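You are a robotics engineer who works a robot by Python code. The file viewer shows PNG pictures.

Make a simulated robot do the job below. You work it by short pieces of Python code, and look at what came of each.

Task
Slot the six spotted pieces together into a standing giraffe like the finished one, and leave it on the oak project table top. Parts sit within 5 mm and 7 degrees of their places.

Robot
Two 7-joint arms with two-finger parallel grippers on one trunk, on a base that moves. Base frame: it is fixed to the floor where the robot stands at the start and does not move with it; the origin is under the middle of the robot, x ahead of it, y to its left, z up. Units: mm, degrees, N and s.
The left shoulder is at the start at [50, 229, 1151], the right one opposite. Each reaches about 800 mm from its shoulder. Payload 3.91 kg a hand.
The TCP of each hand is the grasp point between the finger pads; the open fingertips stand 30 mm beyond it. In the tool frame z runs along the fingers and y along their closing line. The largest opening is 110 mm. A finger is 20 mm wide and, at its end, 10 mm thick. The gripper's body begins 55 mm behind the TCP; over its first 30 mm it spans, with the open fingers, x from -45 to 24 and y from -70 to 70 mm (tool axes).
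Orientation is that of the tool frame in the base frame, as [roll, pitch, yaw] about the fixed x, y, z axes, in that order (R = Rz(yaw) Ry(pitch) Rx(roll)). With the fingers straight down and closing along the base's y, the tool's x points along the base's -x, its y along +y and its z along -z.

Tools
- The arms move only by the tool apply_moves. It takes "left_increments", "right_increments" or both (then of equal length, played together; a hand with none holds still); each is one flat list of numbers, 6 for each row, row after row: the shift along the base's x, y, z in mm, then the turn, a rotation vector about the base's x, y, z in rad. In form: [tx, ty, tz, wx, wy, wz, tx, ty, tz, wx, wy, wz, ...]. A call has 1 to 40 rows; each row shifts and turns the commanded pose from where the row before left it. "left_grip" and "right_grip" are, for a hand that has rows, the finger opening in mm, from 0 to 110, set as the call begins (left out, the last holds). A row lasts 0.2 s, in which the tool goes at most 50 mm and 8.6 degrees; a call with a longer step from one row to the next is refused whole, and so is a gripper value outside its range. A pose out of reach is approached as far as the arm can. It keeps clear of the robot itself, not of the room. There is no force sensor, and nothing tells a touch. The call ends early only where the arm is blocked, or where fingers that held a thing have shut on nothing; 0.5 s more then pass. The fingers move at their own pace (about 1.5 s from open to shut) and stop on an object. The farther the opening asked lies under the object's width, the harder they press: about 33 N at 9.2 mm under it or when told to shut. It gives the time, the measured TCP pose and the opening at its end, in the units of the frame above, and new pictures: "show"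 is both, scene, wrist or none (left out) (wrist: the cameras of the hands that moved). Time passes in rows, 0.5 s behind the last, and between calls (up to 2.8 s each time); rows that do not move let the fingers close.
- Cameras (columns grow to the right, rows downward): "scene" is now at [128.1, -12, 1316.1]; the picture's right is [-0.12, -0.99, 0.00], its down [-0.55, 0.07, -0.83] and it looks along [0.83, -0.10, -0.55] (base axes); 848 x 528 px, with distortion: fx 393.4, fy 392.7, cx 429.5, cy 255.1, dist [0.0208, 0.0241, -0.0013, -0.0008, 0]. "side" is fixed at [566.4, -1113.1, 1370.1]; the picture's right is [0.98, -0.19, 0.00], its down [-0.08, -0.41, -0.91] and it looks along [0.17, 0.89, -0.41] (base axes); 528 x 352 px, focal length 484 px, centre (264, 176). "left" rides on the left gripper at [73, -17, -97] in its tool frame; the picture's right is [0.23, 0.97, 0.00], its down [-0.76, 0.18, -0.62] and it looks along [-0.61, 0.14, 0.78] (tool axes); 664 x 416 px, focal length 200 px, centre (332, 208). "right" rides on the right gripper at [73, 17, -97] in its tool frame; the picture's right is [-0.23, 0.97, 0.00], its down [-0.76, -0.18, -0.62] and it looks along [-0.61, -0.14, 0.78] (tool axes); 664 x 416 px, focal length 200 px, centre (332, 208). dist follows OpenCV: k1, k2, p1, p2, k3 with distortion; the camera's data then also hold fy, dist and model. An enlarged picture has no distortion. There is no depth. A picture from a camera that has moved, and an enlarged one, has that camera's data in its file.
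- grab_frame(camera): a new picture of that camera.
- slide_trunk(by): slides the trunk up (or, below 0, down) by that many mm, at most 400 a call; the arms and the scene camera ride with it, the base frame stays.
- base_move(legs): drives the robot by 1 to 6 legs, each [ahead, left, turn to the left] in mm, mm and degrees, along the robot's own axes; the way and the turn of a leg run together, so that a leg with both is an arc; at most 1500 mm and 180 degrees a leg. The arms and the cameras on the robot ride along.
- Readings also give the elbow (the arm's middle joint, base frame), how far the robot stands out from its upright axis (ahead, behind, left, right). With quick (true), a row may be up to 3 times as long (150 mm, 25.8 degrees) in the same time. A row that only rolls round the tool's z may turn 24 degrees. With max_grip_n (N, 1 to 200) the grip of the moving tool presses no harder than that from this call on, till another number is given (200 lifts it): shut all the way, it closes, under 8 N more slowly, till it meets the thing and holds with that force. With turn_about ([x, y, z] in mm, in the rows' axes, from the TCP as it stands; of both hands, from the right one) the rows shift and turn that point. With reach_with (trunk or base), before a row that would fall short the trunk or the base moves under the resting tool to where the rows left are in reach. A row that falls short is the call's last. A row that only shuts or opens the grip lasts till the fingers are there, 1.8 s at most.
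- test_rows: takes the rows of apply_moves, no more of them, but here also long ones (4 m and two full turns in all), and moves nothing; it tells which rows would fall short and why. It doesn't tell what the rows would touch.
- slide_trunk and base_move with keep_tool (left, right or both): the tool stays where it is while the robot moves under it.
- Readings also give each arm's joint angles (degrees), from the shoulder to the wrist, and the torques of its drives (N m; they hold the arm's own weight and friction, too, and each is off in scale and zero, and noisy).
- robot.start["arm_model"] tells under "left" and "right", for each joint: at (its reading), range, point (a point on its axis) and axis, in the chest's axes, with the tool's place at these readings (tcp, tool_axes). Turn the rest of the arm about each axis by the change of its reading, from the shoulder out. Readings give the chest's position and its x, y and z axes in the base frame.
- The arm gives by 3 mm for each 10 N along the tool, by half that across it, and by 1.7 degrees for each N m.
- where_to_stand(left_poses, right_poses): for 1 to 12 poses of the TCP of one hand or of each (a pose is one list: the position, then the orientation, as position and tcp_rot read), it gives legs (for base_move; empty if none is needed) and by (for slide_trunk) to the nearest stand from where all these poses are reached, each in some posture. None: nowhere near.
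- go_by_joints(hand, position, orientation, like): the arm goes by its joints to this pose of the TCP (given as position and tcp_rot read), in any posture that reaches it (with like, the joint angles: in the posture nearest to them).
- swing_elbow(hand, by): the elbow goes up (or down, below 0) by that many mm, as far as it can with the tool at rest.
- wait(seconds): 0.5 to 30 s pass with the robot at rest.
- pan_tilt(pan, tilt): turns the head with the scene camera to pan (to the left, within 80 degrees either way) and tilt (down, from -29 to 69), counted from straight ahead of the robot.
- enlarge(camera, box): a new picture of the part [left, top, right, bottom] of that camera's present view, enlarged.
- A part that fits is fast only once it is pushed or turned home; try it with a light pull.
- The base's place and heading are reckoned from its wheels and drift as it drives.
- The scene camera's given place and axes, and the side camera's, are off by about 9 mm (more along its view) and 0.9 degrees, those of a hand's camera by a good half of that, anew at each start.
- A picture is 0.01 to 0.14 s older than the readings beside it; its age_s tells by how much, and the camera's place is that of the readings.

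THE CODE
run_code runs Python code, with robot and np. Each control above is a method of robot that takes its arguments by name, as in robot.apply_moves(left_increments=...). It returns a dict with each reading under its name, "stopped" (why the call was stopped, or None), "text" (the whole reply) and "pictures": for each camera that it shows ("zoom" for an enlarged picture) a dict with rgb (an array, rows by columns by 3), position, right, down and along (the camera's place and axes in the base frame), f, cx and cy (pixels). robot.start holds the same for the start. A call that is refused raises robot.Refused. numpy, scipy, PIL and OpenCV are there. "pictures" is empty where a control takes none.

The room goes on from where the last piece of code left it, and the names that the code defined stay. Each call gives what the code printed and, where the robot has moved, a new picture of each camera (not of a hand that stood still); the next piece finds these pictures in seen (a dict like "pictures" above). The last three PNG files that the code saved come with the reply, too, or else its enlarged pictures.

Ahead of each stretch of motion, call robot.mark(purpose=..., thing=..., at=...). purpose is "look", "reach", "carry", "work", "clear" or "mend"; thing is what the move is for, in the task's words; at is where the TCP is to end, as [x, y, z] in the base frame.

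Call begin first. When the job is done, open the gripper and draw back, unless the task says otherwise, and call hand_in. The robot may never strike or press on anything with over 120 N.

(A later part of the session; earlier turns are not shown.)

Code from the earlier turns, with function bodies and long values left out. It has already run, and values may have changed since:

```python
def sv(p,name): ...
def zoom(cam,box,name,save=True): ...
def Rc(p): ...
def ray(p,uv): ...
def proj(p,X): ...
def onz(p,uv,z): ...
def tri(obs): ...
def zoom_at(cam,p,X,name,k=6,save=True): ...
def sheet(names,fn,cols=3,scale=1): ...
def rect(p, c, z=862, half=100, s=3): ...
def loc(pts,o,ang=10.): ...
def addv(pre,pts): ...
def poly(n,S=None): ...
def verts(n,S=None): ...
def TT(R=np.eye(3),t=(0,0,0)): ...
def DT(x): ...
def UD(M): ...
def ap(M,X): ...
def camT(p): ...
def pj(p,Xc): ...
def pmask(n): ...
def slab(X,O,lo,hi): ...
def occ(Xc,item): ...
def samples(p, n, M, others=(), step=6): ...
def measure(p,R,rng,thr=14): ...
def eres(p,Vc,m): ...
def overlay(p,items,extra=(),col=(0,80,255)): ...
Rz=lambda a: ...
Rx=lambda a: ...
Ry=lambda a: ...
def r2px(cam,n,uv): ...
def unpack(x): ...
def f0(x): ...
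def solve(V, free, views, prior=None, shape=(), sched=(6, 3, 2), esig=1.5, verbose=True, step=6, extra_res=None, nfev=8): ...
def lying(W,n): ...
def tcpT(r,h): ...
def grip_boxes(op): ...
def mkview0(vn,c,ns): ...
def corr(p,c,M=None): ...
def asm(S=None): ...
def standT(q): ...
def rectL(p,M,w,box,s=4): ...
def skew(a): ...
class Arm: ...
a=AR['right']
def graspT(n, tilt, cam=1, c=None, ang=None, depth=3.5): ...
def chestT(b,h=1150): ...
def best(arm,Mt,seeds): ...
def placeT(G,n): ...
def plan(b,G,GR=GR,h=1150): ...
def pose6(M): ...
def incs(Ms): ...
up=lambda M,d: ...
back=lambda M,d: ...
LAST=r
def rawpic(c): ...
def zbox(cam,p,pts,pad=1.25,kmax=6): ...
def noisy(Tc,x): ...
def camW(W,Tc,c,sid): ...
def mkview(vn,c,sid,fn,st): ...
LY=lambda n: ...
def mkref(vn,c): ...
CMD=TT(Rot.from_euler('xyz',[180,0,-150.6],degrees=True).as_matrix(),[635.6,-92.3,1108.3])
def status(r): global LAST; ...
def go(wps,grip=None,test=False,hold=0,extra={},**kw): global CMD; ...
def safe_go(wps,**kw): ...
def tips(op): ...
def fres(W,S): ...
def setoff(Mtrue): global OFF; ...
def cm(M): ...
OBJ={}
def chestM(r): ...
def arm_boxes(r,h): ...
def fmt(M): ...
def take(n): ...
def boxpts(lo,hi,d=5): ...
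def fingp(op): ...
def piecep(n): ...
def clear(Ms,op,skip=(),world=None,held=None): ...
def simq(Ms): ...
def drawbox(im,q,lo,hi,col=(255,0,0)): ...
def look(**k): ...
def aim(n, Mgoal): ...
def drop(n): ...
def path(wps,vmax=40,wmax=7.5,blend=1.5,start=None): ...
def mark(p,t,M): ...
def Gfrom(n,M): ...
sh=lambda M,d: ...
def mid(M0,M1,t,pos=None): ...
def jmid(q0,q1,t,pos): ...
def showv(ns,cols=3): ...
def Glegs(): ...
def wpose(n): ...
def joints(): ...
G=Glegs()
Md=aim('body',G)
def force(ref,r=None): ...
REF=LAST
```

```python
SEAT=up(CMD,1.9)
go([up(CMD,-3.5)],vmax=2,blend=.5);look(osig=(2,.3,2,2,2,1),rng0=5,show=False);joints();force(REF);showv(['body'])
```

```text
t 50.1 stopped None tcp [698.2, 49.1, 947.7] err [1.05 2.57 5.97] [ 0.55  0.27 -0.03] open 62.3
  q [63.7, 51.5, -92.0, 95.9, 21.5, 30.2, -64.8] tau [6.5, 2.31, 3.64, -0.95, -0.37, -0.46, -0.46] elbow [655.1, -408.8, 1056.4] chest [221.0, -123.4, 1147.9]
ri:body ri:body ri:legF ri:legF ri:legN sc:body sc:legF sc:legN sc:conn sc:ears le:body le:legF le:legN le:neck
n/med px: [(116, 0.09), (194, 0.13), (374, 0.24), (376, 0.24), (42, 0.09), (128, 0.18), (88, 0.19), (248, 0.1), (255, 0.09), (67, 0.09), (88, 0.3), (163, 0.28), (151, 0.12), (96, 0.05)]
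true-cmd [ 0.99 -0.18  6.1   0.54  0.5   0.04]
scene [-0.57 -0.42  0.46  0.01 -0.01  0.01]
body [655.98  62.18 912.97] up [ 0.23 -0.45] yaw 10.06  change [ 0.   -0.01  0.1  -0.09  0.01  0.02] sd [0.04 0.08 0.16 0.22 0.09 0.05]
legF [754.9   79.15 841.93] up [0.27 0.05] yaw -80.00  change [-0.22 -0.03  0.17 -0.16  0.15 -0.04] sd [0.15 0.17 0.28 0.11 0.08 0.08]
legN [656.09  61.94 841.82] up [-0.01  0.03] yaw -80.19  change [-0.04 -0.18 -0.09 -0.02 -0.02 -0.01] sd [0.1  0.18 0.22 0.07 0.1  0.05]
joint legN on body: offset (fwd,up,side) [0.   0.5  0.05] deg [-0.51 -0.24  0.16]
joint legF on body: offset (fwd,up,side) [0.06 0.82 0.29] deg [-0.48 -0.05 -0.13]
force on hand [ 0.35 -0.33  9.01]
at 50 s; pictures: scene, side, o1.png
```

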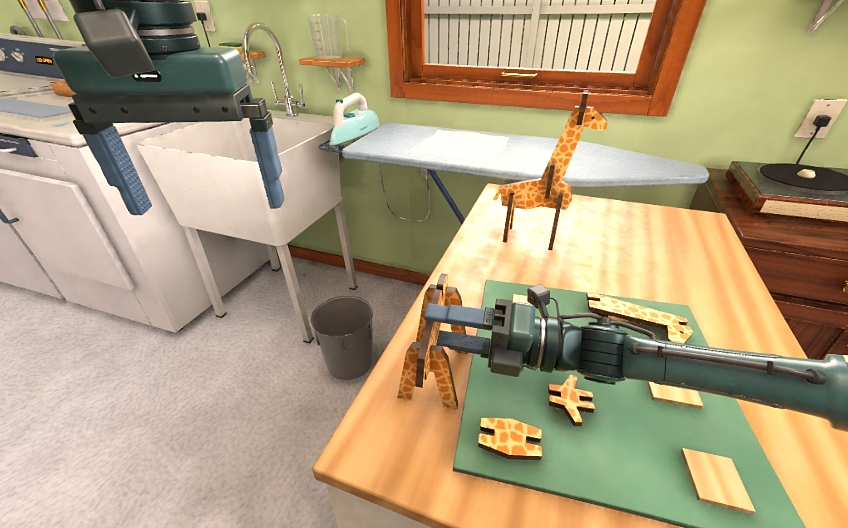

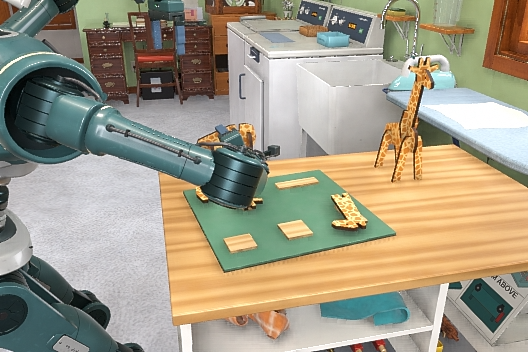

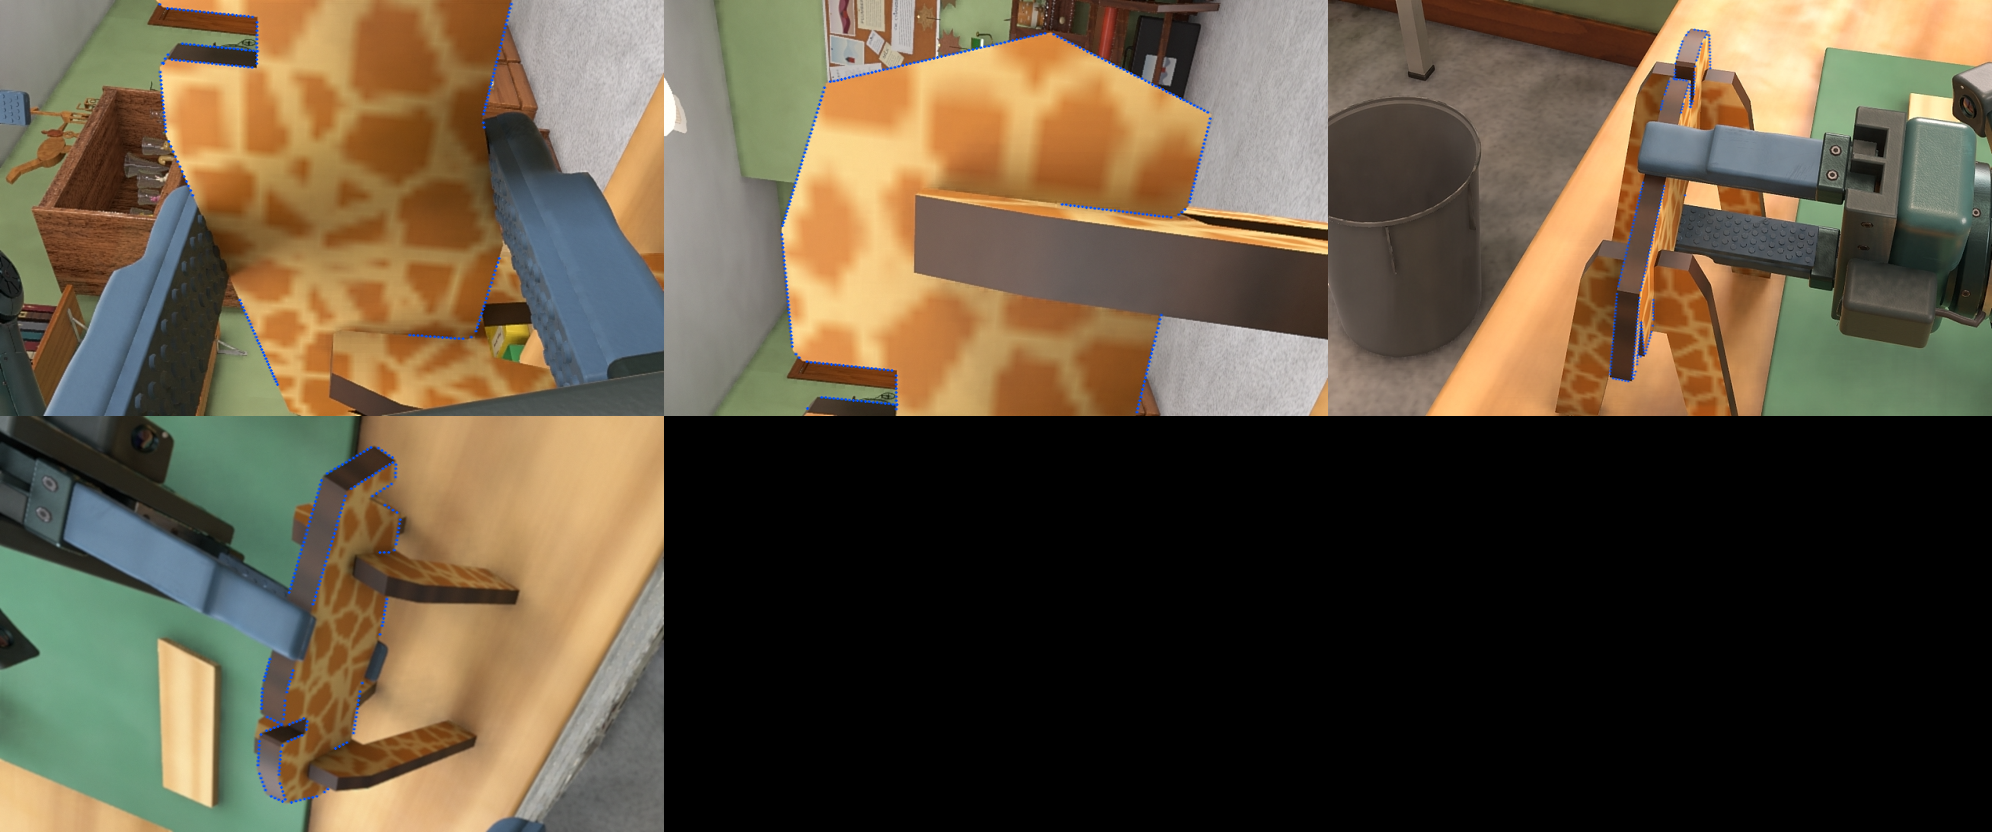

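```python
mark('work','body piece of the giraffe',up(SEAT,4))
go([up(SEAT,4)],vmax=3.5,blend=.5);OFF=np.array([1,-.5,1,.5,.1,0])
for n in OBJ: OBJ[n]=up(OBJ[n],1.5)
look(osig=(2,3,2,2,2,1),rng0=8,show=False);joints();force(REF);showv(['legF','legN'])
```

```text
t 51.2 stopped None tcp [698.7, 47.6, 952.1] err [1.55 1.07 0.97] [-0.04 -0.14 -0.17] open 62.3
  q [64.7, 52.2, -92.3, 97.0, 20.9, 29.2, -64.0] tau [11.01, 3.07, 7.46, 1.02, 0.41, 0.75, -0.09] elbow [653.0, -409.7, 1061.5] chest [221.5, -123.0, 1147.8]
ri:body ri:body ri:legF ri:legF ri:legN sc:body sc:legF sc:legN sc:conn sc:ears le:body le:body le:legF le:legN le:neck
n/med px: [(108, 0.09), (192, 0.13), (381, 0.26), (406, 0.24), (56, 0.11), (129, 0.13), (77, 0.08), (258, 0.12), (255, 0.1), (104, 0.09), (86, 0.19), (86, 0.1), (145, 0.2), (161, 0.1), (64, 0.04)]
true-cmd [ 1.42 -1.2   1.82 -0.1  -0.13 -0.09]
body [656.81  60.98 917.45] up [-0.37  0.1 ] yaw 9.91  change [-0.    0.   -0.13  0.11 -0.02 -0.02] sd [0.04 0.08 0.12 0.14 0.07 0.05]
legF [755.39  78.39 841.92] up [0.29 0.01] yaw -80.13  change [ 0.83 -1.5  -0.36 -0.01 -0.13 -0.03] sd [0.14 0.23 0.3  0.09 0.07 0.08]
legN [656.15  61.07 842.05] up [0.14 0.03] yaw -80.16  change [ 0.87 -1.27  0.09 -0.15  0.03 -0.03] sd [0.09 0.25 0.26 0.07 0.1  0.05]
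joint legN on body: offset (fwd,up,side) [-0.33 -3.74 -0.17] deg [ 0.16 -0.07 -0.49]
joint legF on body: offset (fwd,up,side) [ 0.06 -4.54 -0.05] deg [ 0.19 -0.04 -0.63]
force on hand [-0.27  1.36 -0.05]
at 51 s; pictures: scene, right, side, o1.png
```

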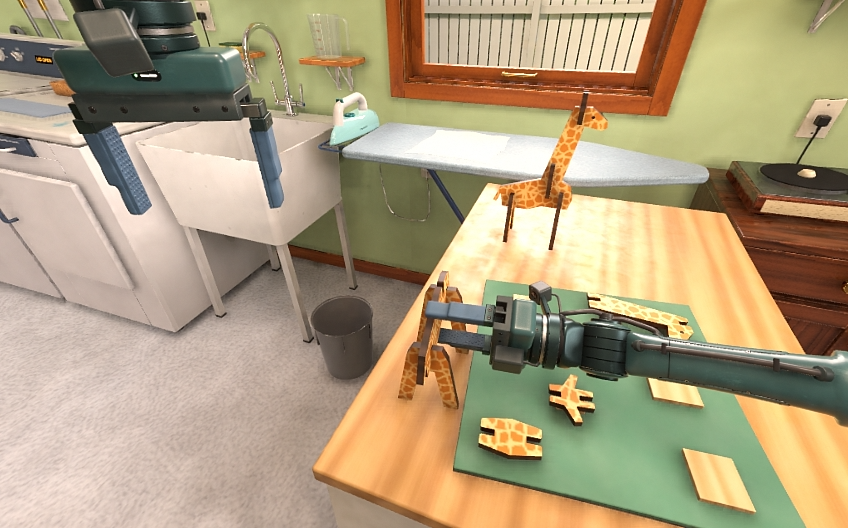

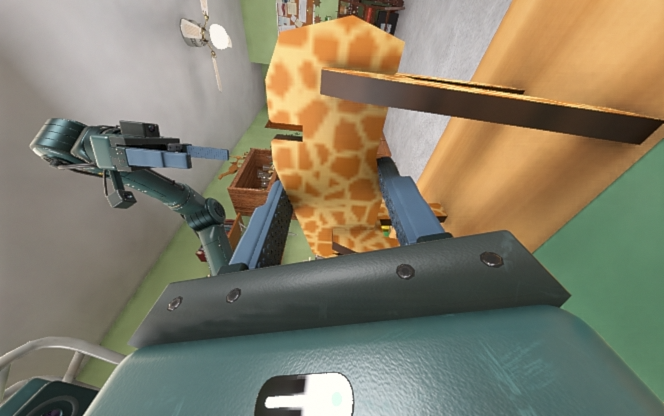

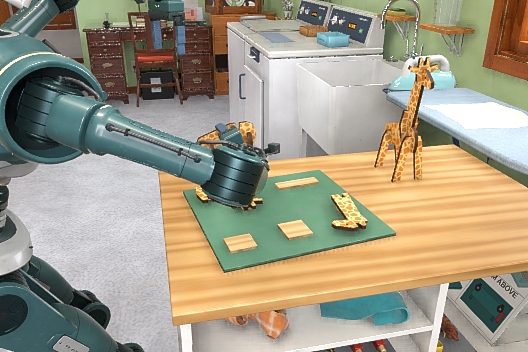

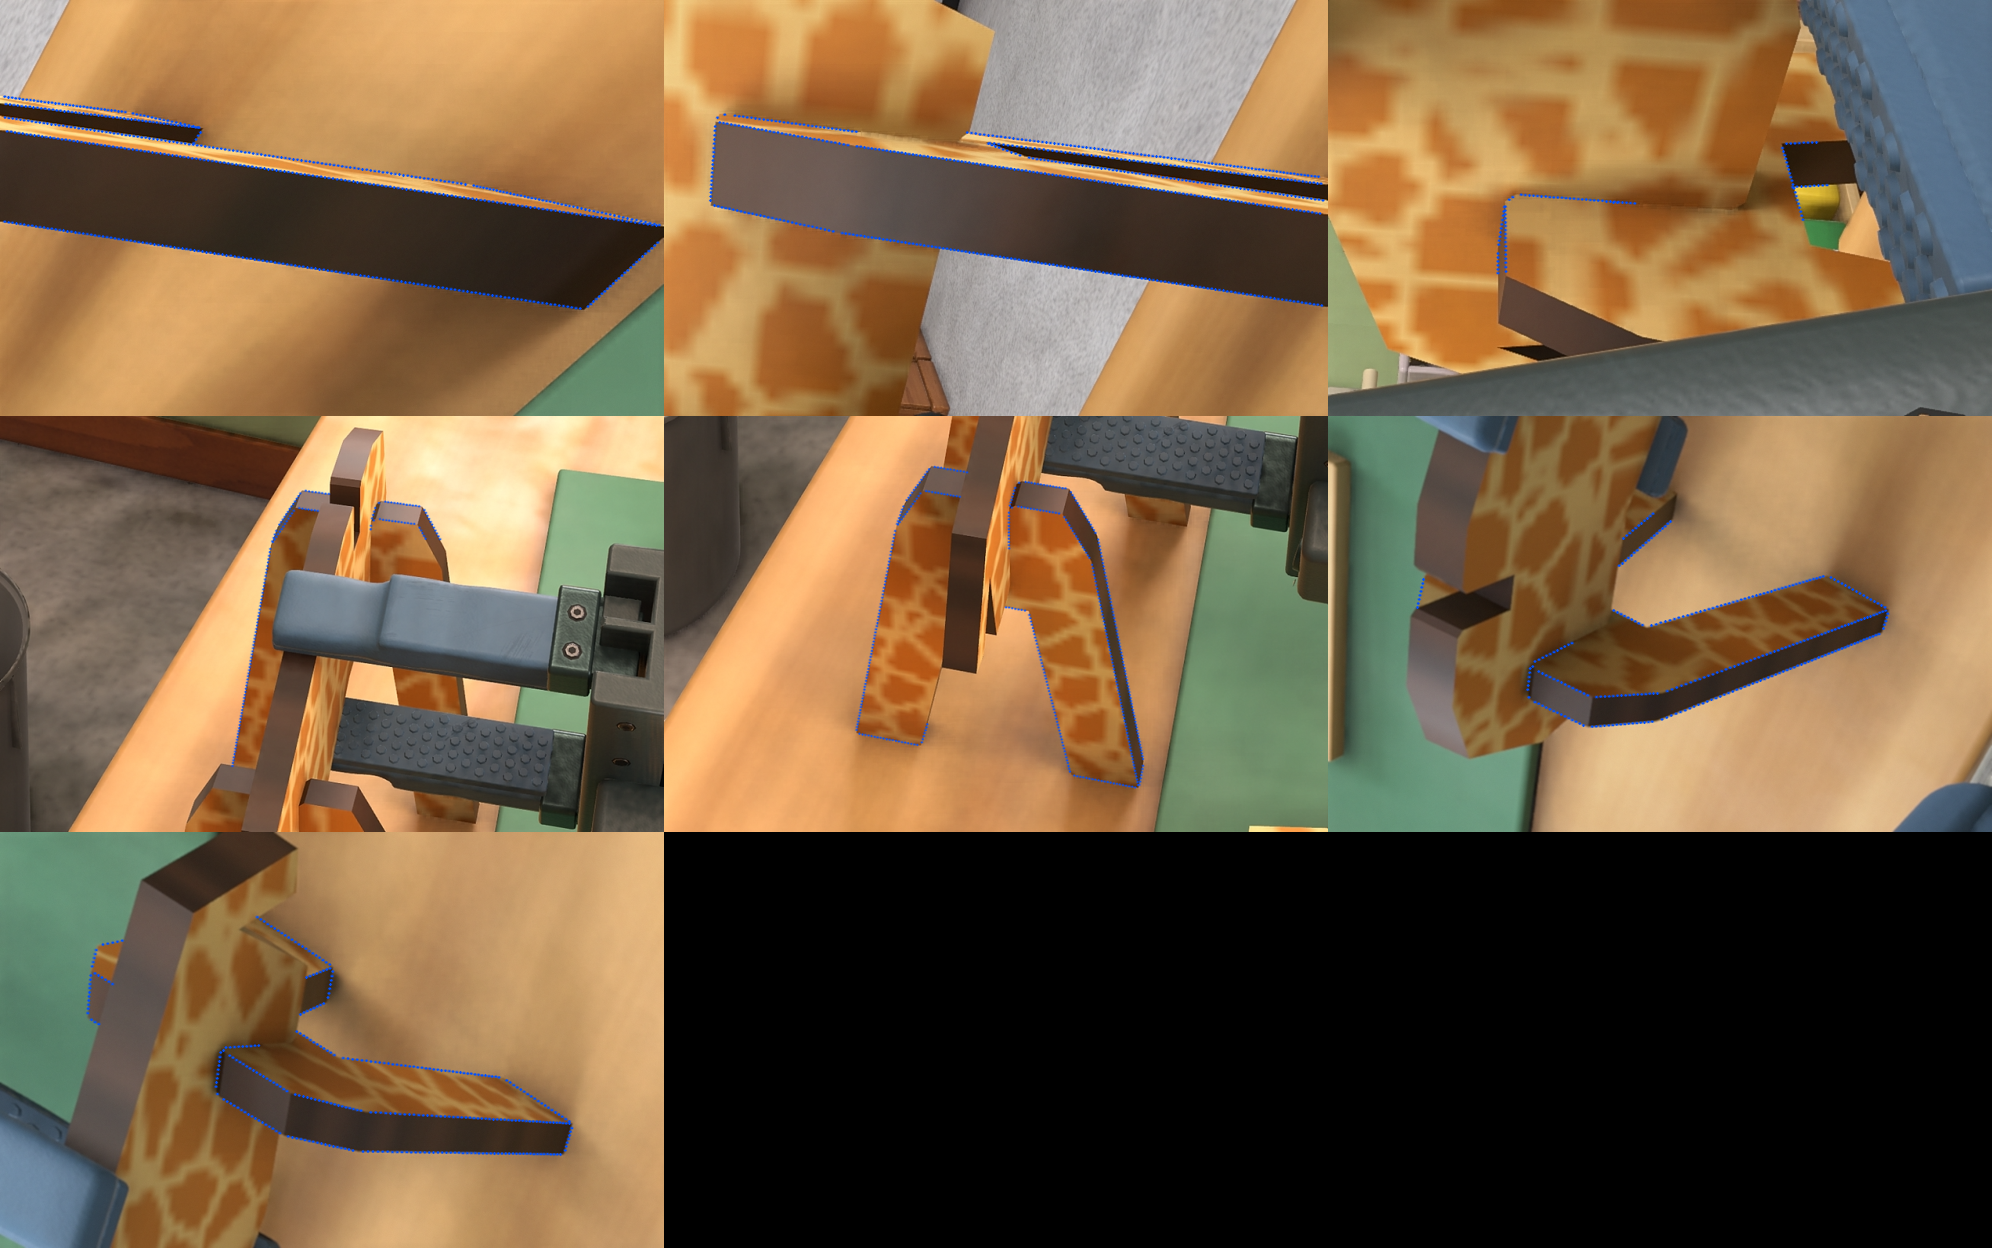

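```python
def force(ref,r=None):
    r=r or LAST;M,P,Ax=a.fk(np.array(r['right_joint angles']),True);pt=ap(M,[0,0,22]);J=np.cross(Ax,pt-P)/1000
    w=1/np.array([.5,.5,.35,.35,.2,.2,.2]);dt=np.array(r['right_joint torques'])-np.array(ref['right_joint torques'])
    F=chestM(r)[:3,:3]@np.linalg.lstsq(J*w[:,None],-dt*w,rcond=None)[0];print('force on hand',F);return F
mark('work','body piece of the giraffe',SEAT)
go([up(SEAT,-10)],vmax=3.5,blend=.5);F=force(REF)
if F[2]<22 and not LAST['stopped']:
    go([up(SEAT,-16)],vmax=3,blend=.5);F=force(REF)
OFF=np.array([1,0,SEAT[2,3]-CMD[2,3],.8,.6,0])
look(osig=(2,1,2,2,2,1),rng0=10,show=False);joints();showv(['legF','legN'])
```

```text
t 52.3 stopped None tcp [697.1, 48.8, 948.2] err [-0.05  2.27 11.07] [1.13 0.26 0.17] open 62.3
  q [63.9, 51.1, -92.9, 95.2, 23.1, 31.2, -66.4] tau [3.07, 2.0, 0.54, -1.87, -0.96, -1.53, -0.52] elbow [652.4, -405.2, 1058.7] chest [221.2, -123.6, 1151.1]
force on hand [ 0.72 -2.22 16.2 ]
t 53.0 stopped None tcp [697.1, 48.8, 947.9] err [-0.05  2.27 16.77] [1.59 0.34 0.24] open 62.3
  q [63.4, 50.9, -92.6, 94.8, 23.2, 31.7, -66.6] tau [-0.81, 2.07, -3.75, -3.2, -1.75, -2.91, -0.62] elbow [655.2, -403.0, 1056.3] chest [219.9, -125.0, 1151.4]
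force on hand [ 1.35 -3.32 25.41]
ri:body ri:body ri:legF ri:legF ri:legN sc:body sc:legF sc:legN sc:conn sc:ears sc:neck le:body le:body le:legF le:legN le:neck
n/med px: [(117, 0.08), (193, 0.16), (382, 0.25), (397, 0.25), (41, 0.11), (127, 0.14), (92, 0.04), (240, 0.09), (257, 0.14), (61, 0.2), (28, 0.97), (96, 0.18), (100, 0.13), (147, 0.22), (113, 0.14), (110, 0.12)]
true-cmd [ 1.05 -0.23 16.47  1.21  0.49  0.09]
scene [-1.2  -0.55 -0.03 -0.01  0.02 -0.02]
left [-0.84  0.16  0.31 -0.06 -0.06 -0.03]
body [656.01  62.61 912.97] up [ 0.26 -1.3 ] yaw 10.14  change [-0.    0.04  0.01  0.08  0.05  0.01] sd [0.04 0.08 0.11 0.13 0.07 0.05]
legF [755.44  79.12 841.58] up [0.06 0.12] yaw -80.06  change [-0.71 -0.34 -0.17  0.2   0.07  0.14] sd [0.14 0.21 0.29 0.09 0.07 0.08]
legN [656.04  61.88 841.73] up [-0.06  0.08] yaw -80.13  change [-0.82 -0.32 -0.03  0.19  0.03  0.08] sd [0.1  0.24 0.25 0.08 0.12 0.06]
joint legN on body: offset (fwd,up,side) [-0.18  0.42  0.18] deg [-1.41 -0.26  0.08]
joint legF on body: offset (fwd,up,side) [0.2  0.28 0.33] deg [-1.43 -0.2  -0.05]
at 53 s; pictures: scene, right, side, o1.png
```

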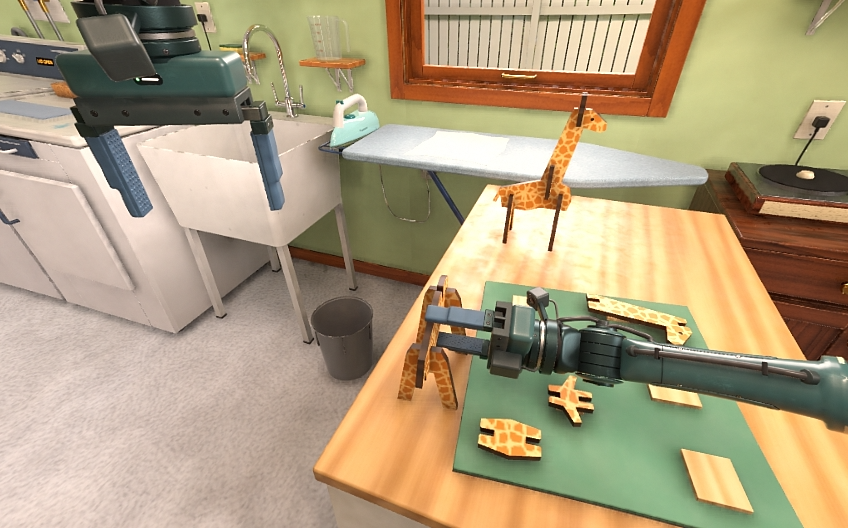

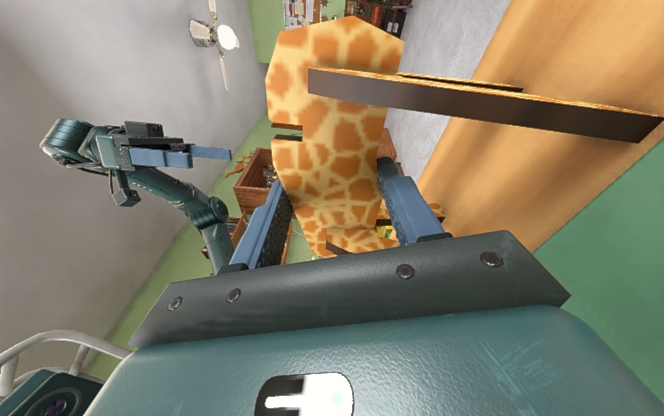

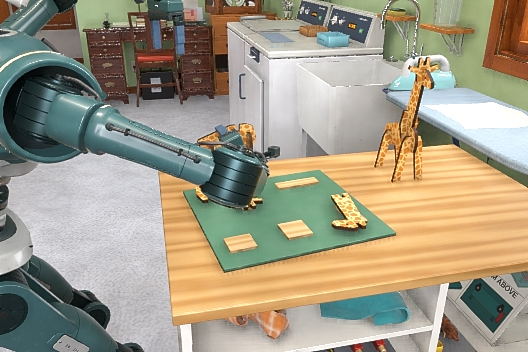

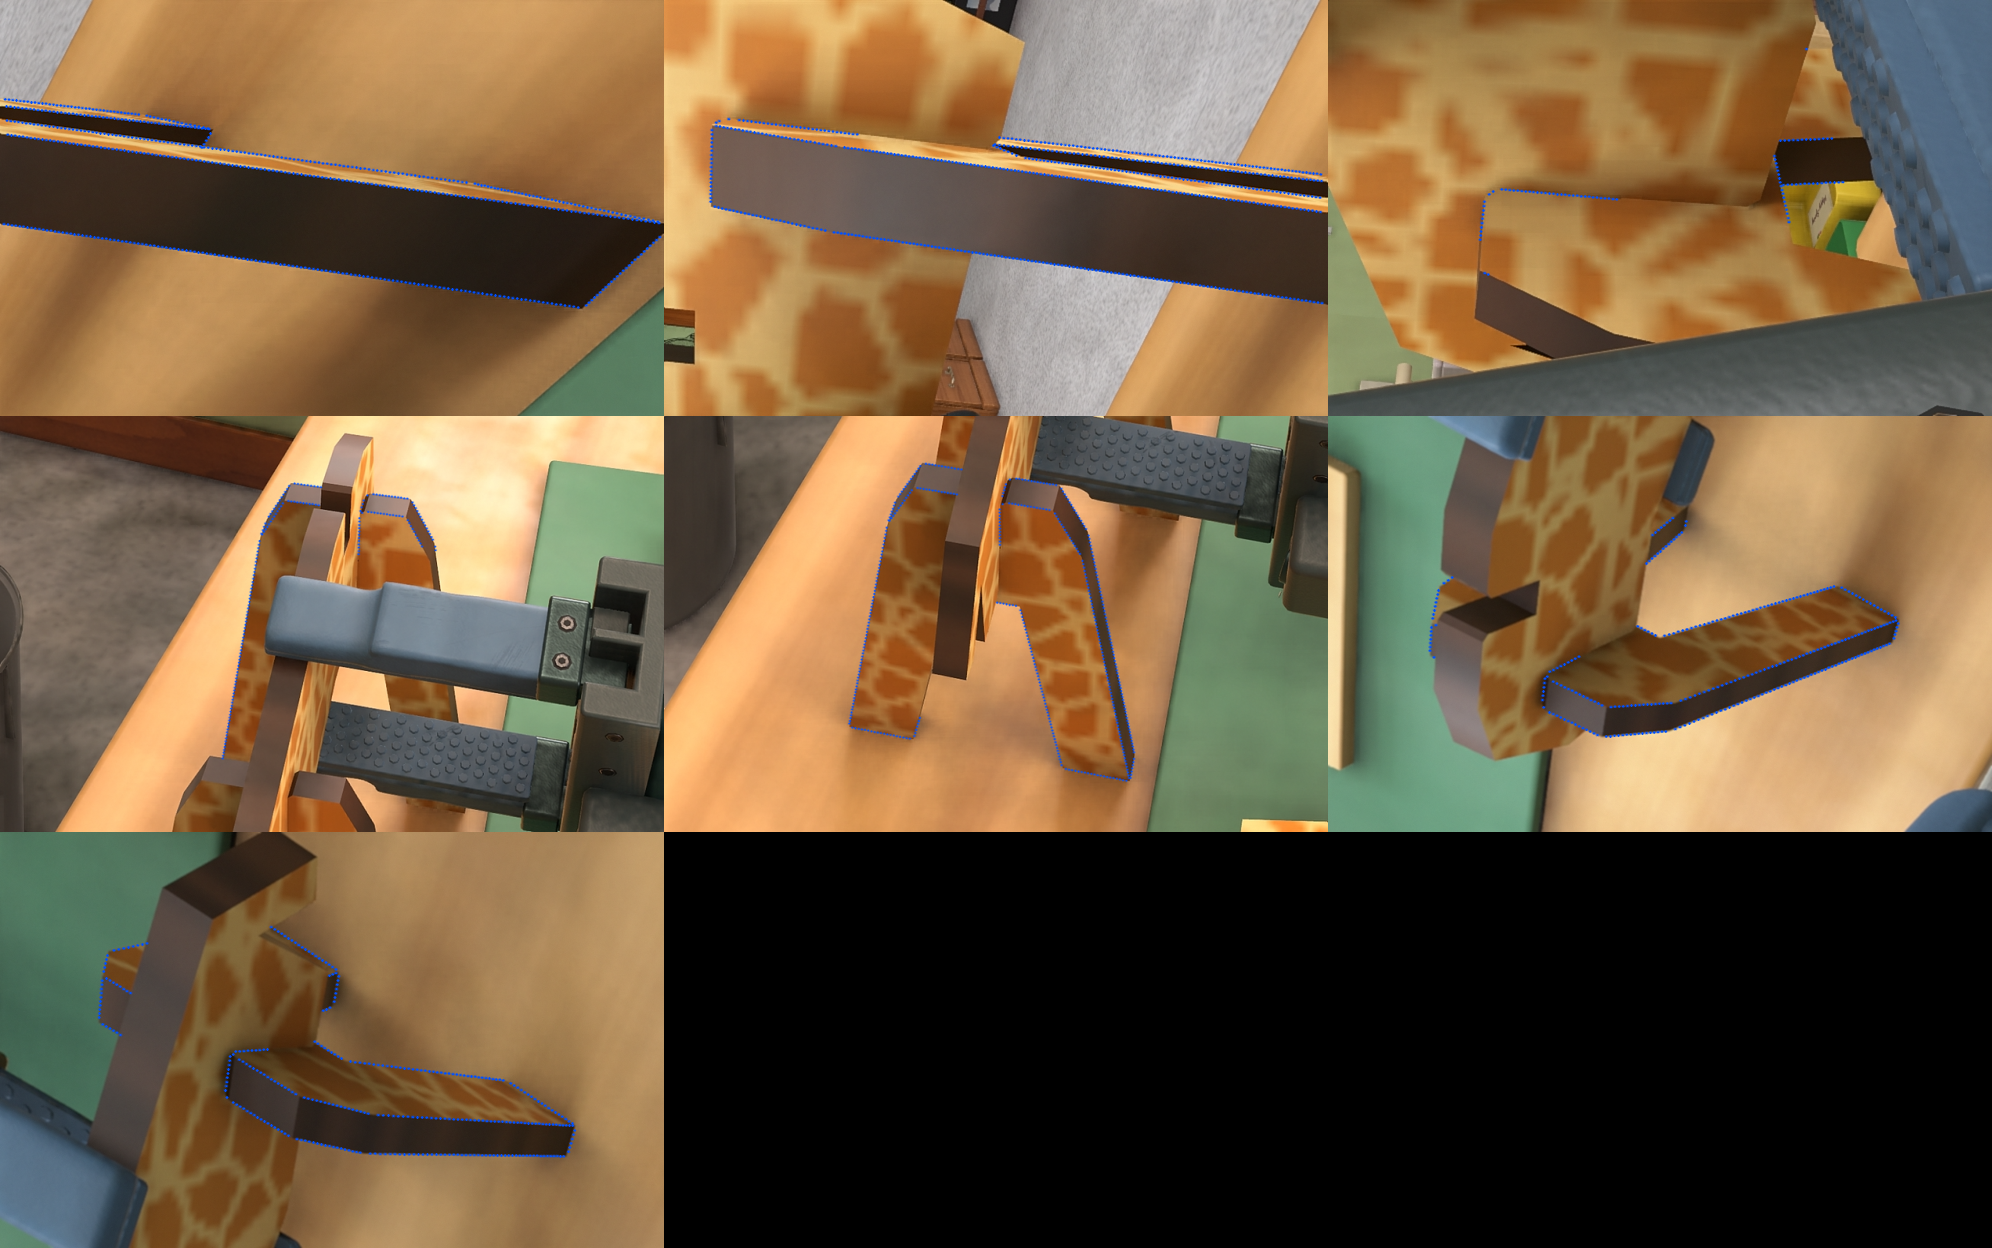

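```python
go([up(SEAT,3)],vmax=5,blend=.5);OFF=np.array([1.4,-1,1.8,0,0,0])
look(osig=(2,3,2,2,2,1),rng0=10,show=False);joints();force(REF);showv(['legF','legN'])
```

```text
t 54.3 stopped None tcp [698.1, 48.0, 950.9] err [0.95 1.47 0.77] [-0.08 -0.45 -0.1 ] open 62.3
  q [65.0, 51.9, -93.2, 96.7, 22.1, 29.4, -65.2] tau [10.86, 3.05, 7.53, 0.86, 0.38, 0.75, -0.1] elbow [653.9, -406.6, 1059.6] chest [221.8, -123.1, 1150.0]
ri:body ri:body ri:legF ri:legF ri:legN sc:body sc:legF sc:legN sc:conn sc:ears le:body le:body le:legF le:legN le:neck
n/med px: [(113, 0.1), (194, 0.15), (381, 0.26), (403, 0.24), (54, 0.09), (133, 0.12), (81, 0.06), (252, 0.11), (256, 0.08), (102, 0.1), (95, 0.18), (85, 0.14), (171, 0.19), (126, 0.08), (89, 0.06)]
true-cmd [ 0.79 -0.21  1.51 -0.13 -0.21 -0.07]
body [656.23  61.84 916.09] up [-0.44  0.16] yaw 9.96  change [-0.01 -0.03  0.09 -0.12 -0.02 -0.03] sd [0.04 0.07 0.12 0.13 0.07 0.05]
legF [755.46  79.3  841.75] up [-0.01 -0.01] yaw -80.04  change [-0.17  0.17 -0.05  0.09  0.02 -0.11] sd [0.14 0.23 0.3  0.09 0.07 0.07]
legN [656.12  61.92 841.86] up [-0.09  0.  ] yaw -80.10  change [-0.03  0.13 -0.08  0.04  0.03 -0.06] sd [0.09 0.25 0.25 0.07 0.1  0.05]
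joint legN on body: offset (fwd,up,side) [-0.12 -2.57 -0.07] deg [ 0.22 -0.06 -0.31]
joint legF on body: offset (fwd,up,side) [ 0.22 -3.44  0.1 ] deg [ 0.24 -0.   -0.39]
force on hand [-0.08  2.08 -0.31]
at 54 s; pictures: scene, right, side, o1.png
```

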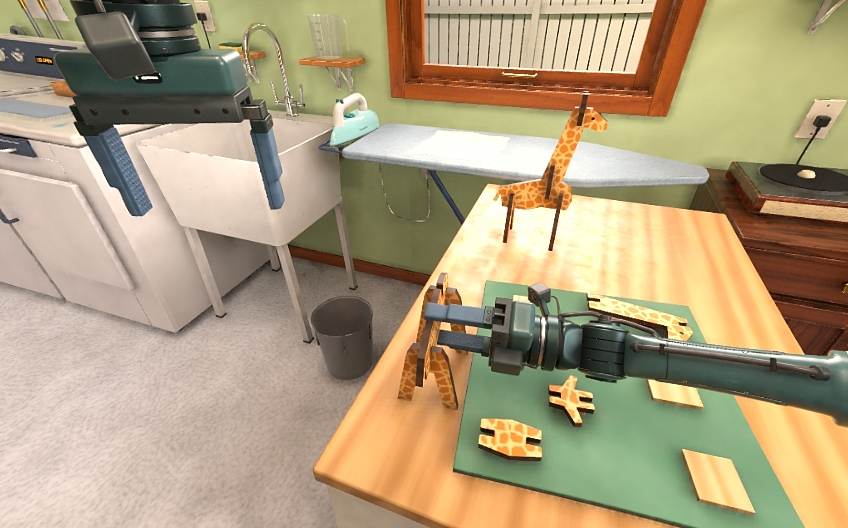

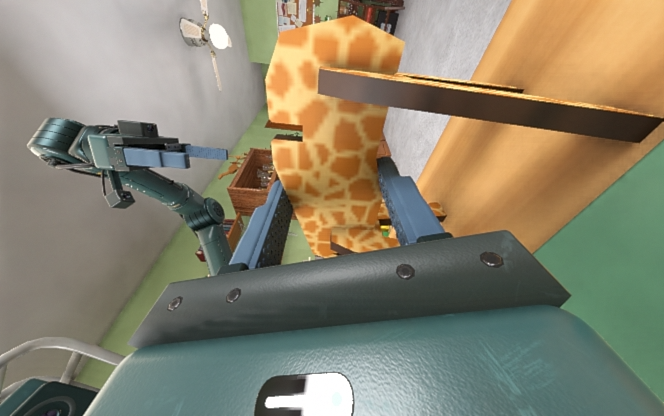

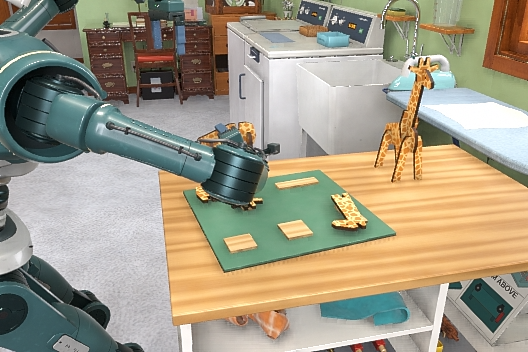

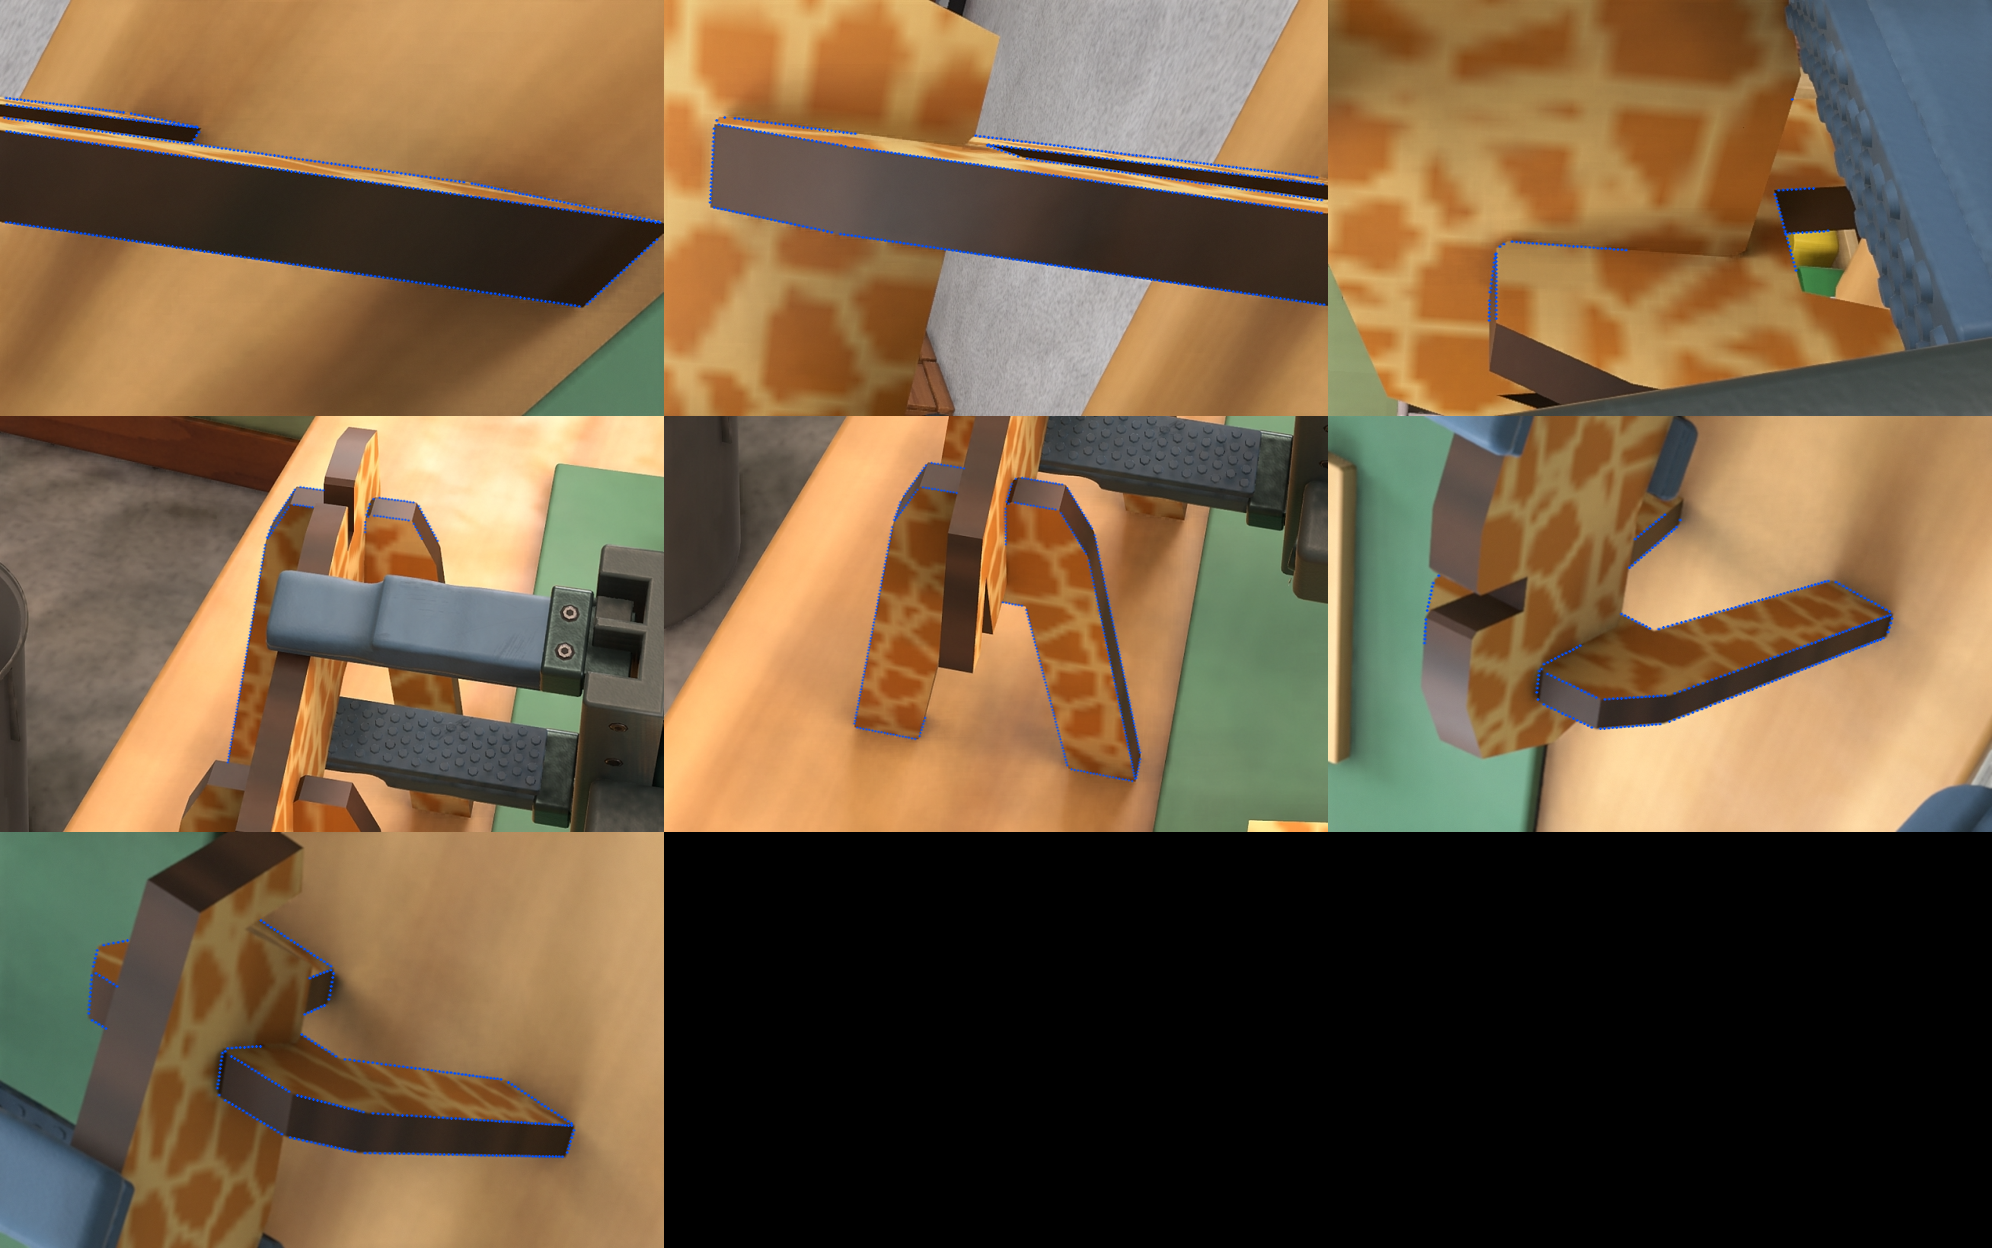

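```python
G=Glegs();Md=aim('body',G);mark('work','body piece of the giraffe',up(Md,42))
go([up(Md,42)],vmax=5,blend=.8)
look(osig=(2,1,2,2,2,1),rng0=8,show=False);joints();showv(['legF','legN'])
```

```text
t 56.6 stopped None tcp [698.2, 49.0, 989.9] err [0.83 2.51 0.43] [ 0.1  -0.12  0.11] open 62.3
  q [69.8, 54.1, -93.3, 100.8, 21.5, 26.9, -60.1] tau [10.82, 2.58, 7.26, 0.52, 0.36, 0.68, -0.11] elbow [656.3, -416.0, 1080.1] chest [221.9, -123.0, 1150.1]
ri:body ri:body ri:legF ri:legF ri:legN sc:body sc:legF sc:legN sc:conn sc:ears le:body le:body le:legF le:legN
n/med px: [(138, 0.11), (239, 0.23), (434, 0.12), (439, 0.13), (27, 1.73), (165, 0.12), (80, 0.09), (279, 0.11), (256, 0.08), (256, 0.1), (130, 0.16), (157, 0.23), (201, 0.2), (202, 0.1)]
true-cmd [ 1.11 -0.59  0.58  0.42  0.1  -0.03]
body [656.35  61.52 955.25] up [ 0.21 -0.06] yaw 9.91  change [-0.01  0.01  0.35 -0.49 -0.06  0.01] sd [0.03 0.07 0.12 0.1  0.08 0.04]
legF [755.46  78.87 842.05] up [ 0.11 -0.06] yaw -80.05  change [ 0.42  0.3   0.07 -0.1  -0.02 -0.08] sd [0.11 0.28 0.33 0.07 0.09 0.07]
legN [656.16  61.53 841.93] up [0.09 0.01] yaw -80.05  change [ 0.39  0.07  0.03 -0.18  0.05 -0.02] sd [0.1  0.3  0.3  0.06 0.08 0.05]
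joint legN on body: offset (fwd,up,side) [  0.03 -41.66   0.  ] deg [-0.1   0.04  0.11]
joint legF on body: offset (fwd,up,side) [  0.1  -41.24   0.13] deg [-0.02  0.04  0.1 ]
at 57 s; pictures: scene, right, side, o1.png
```

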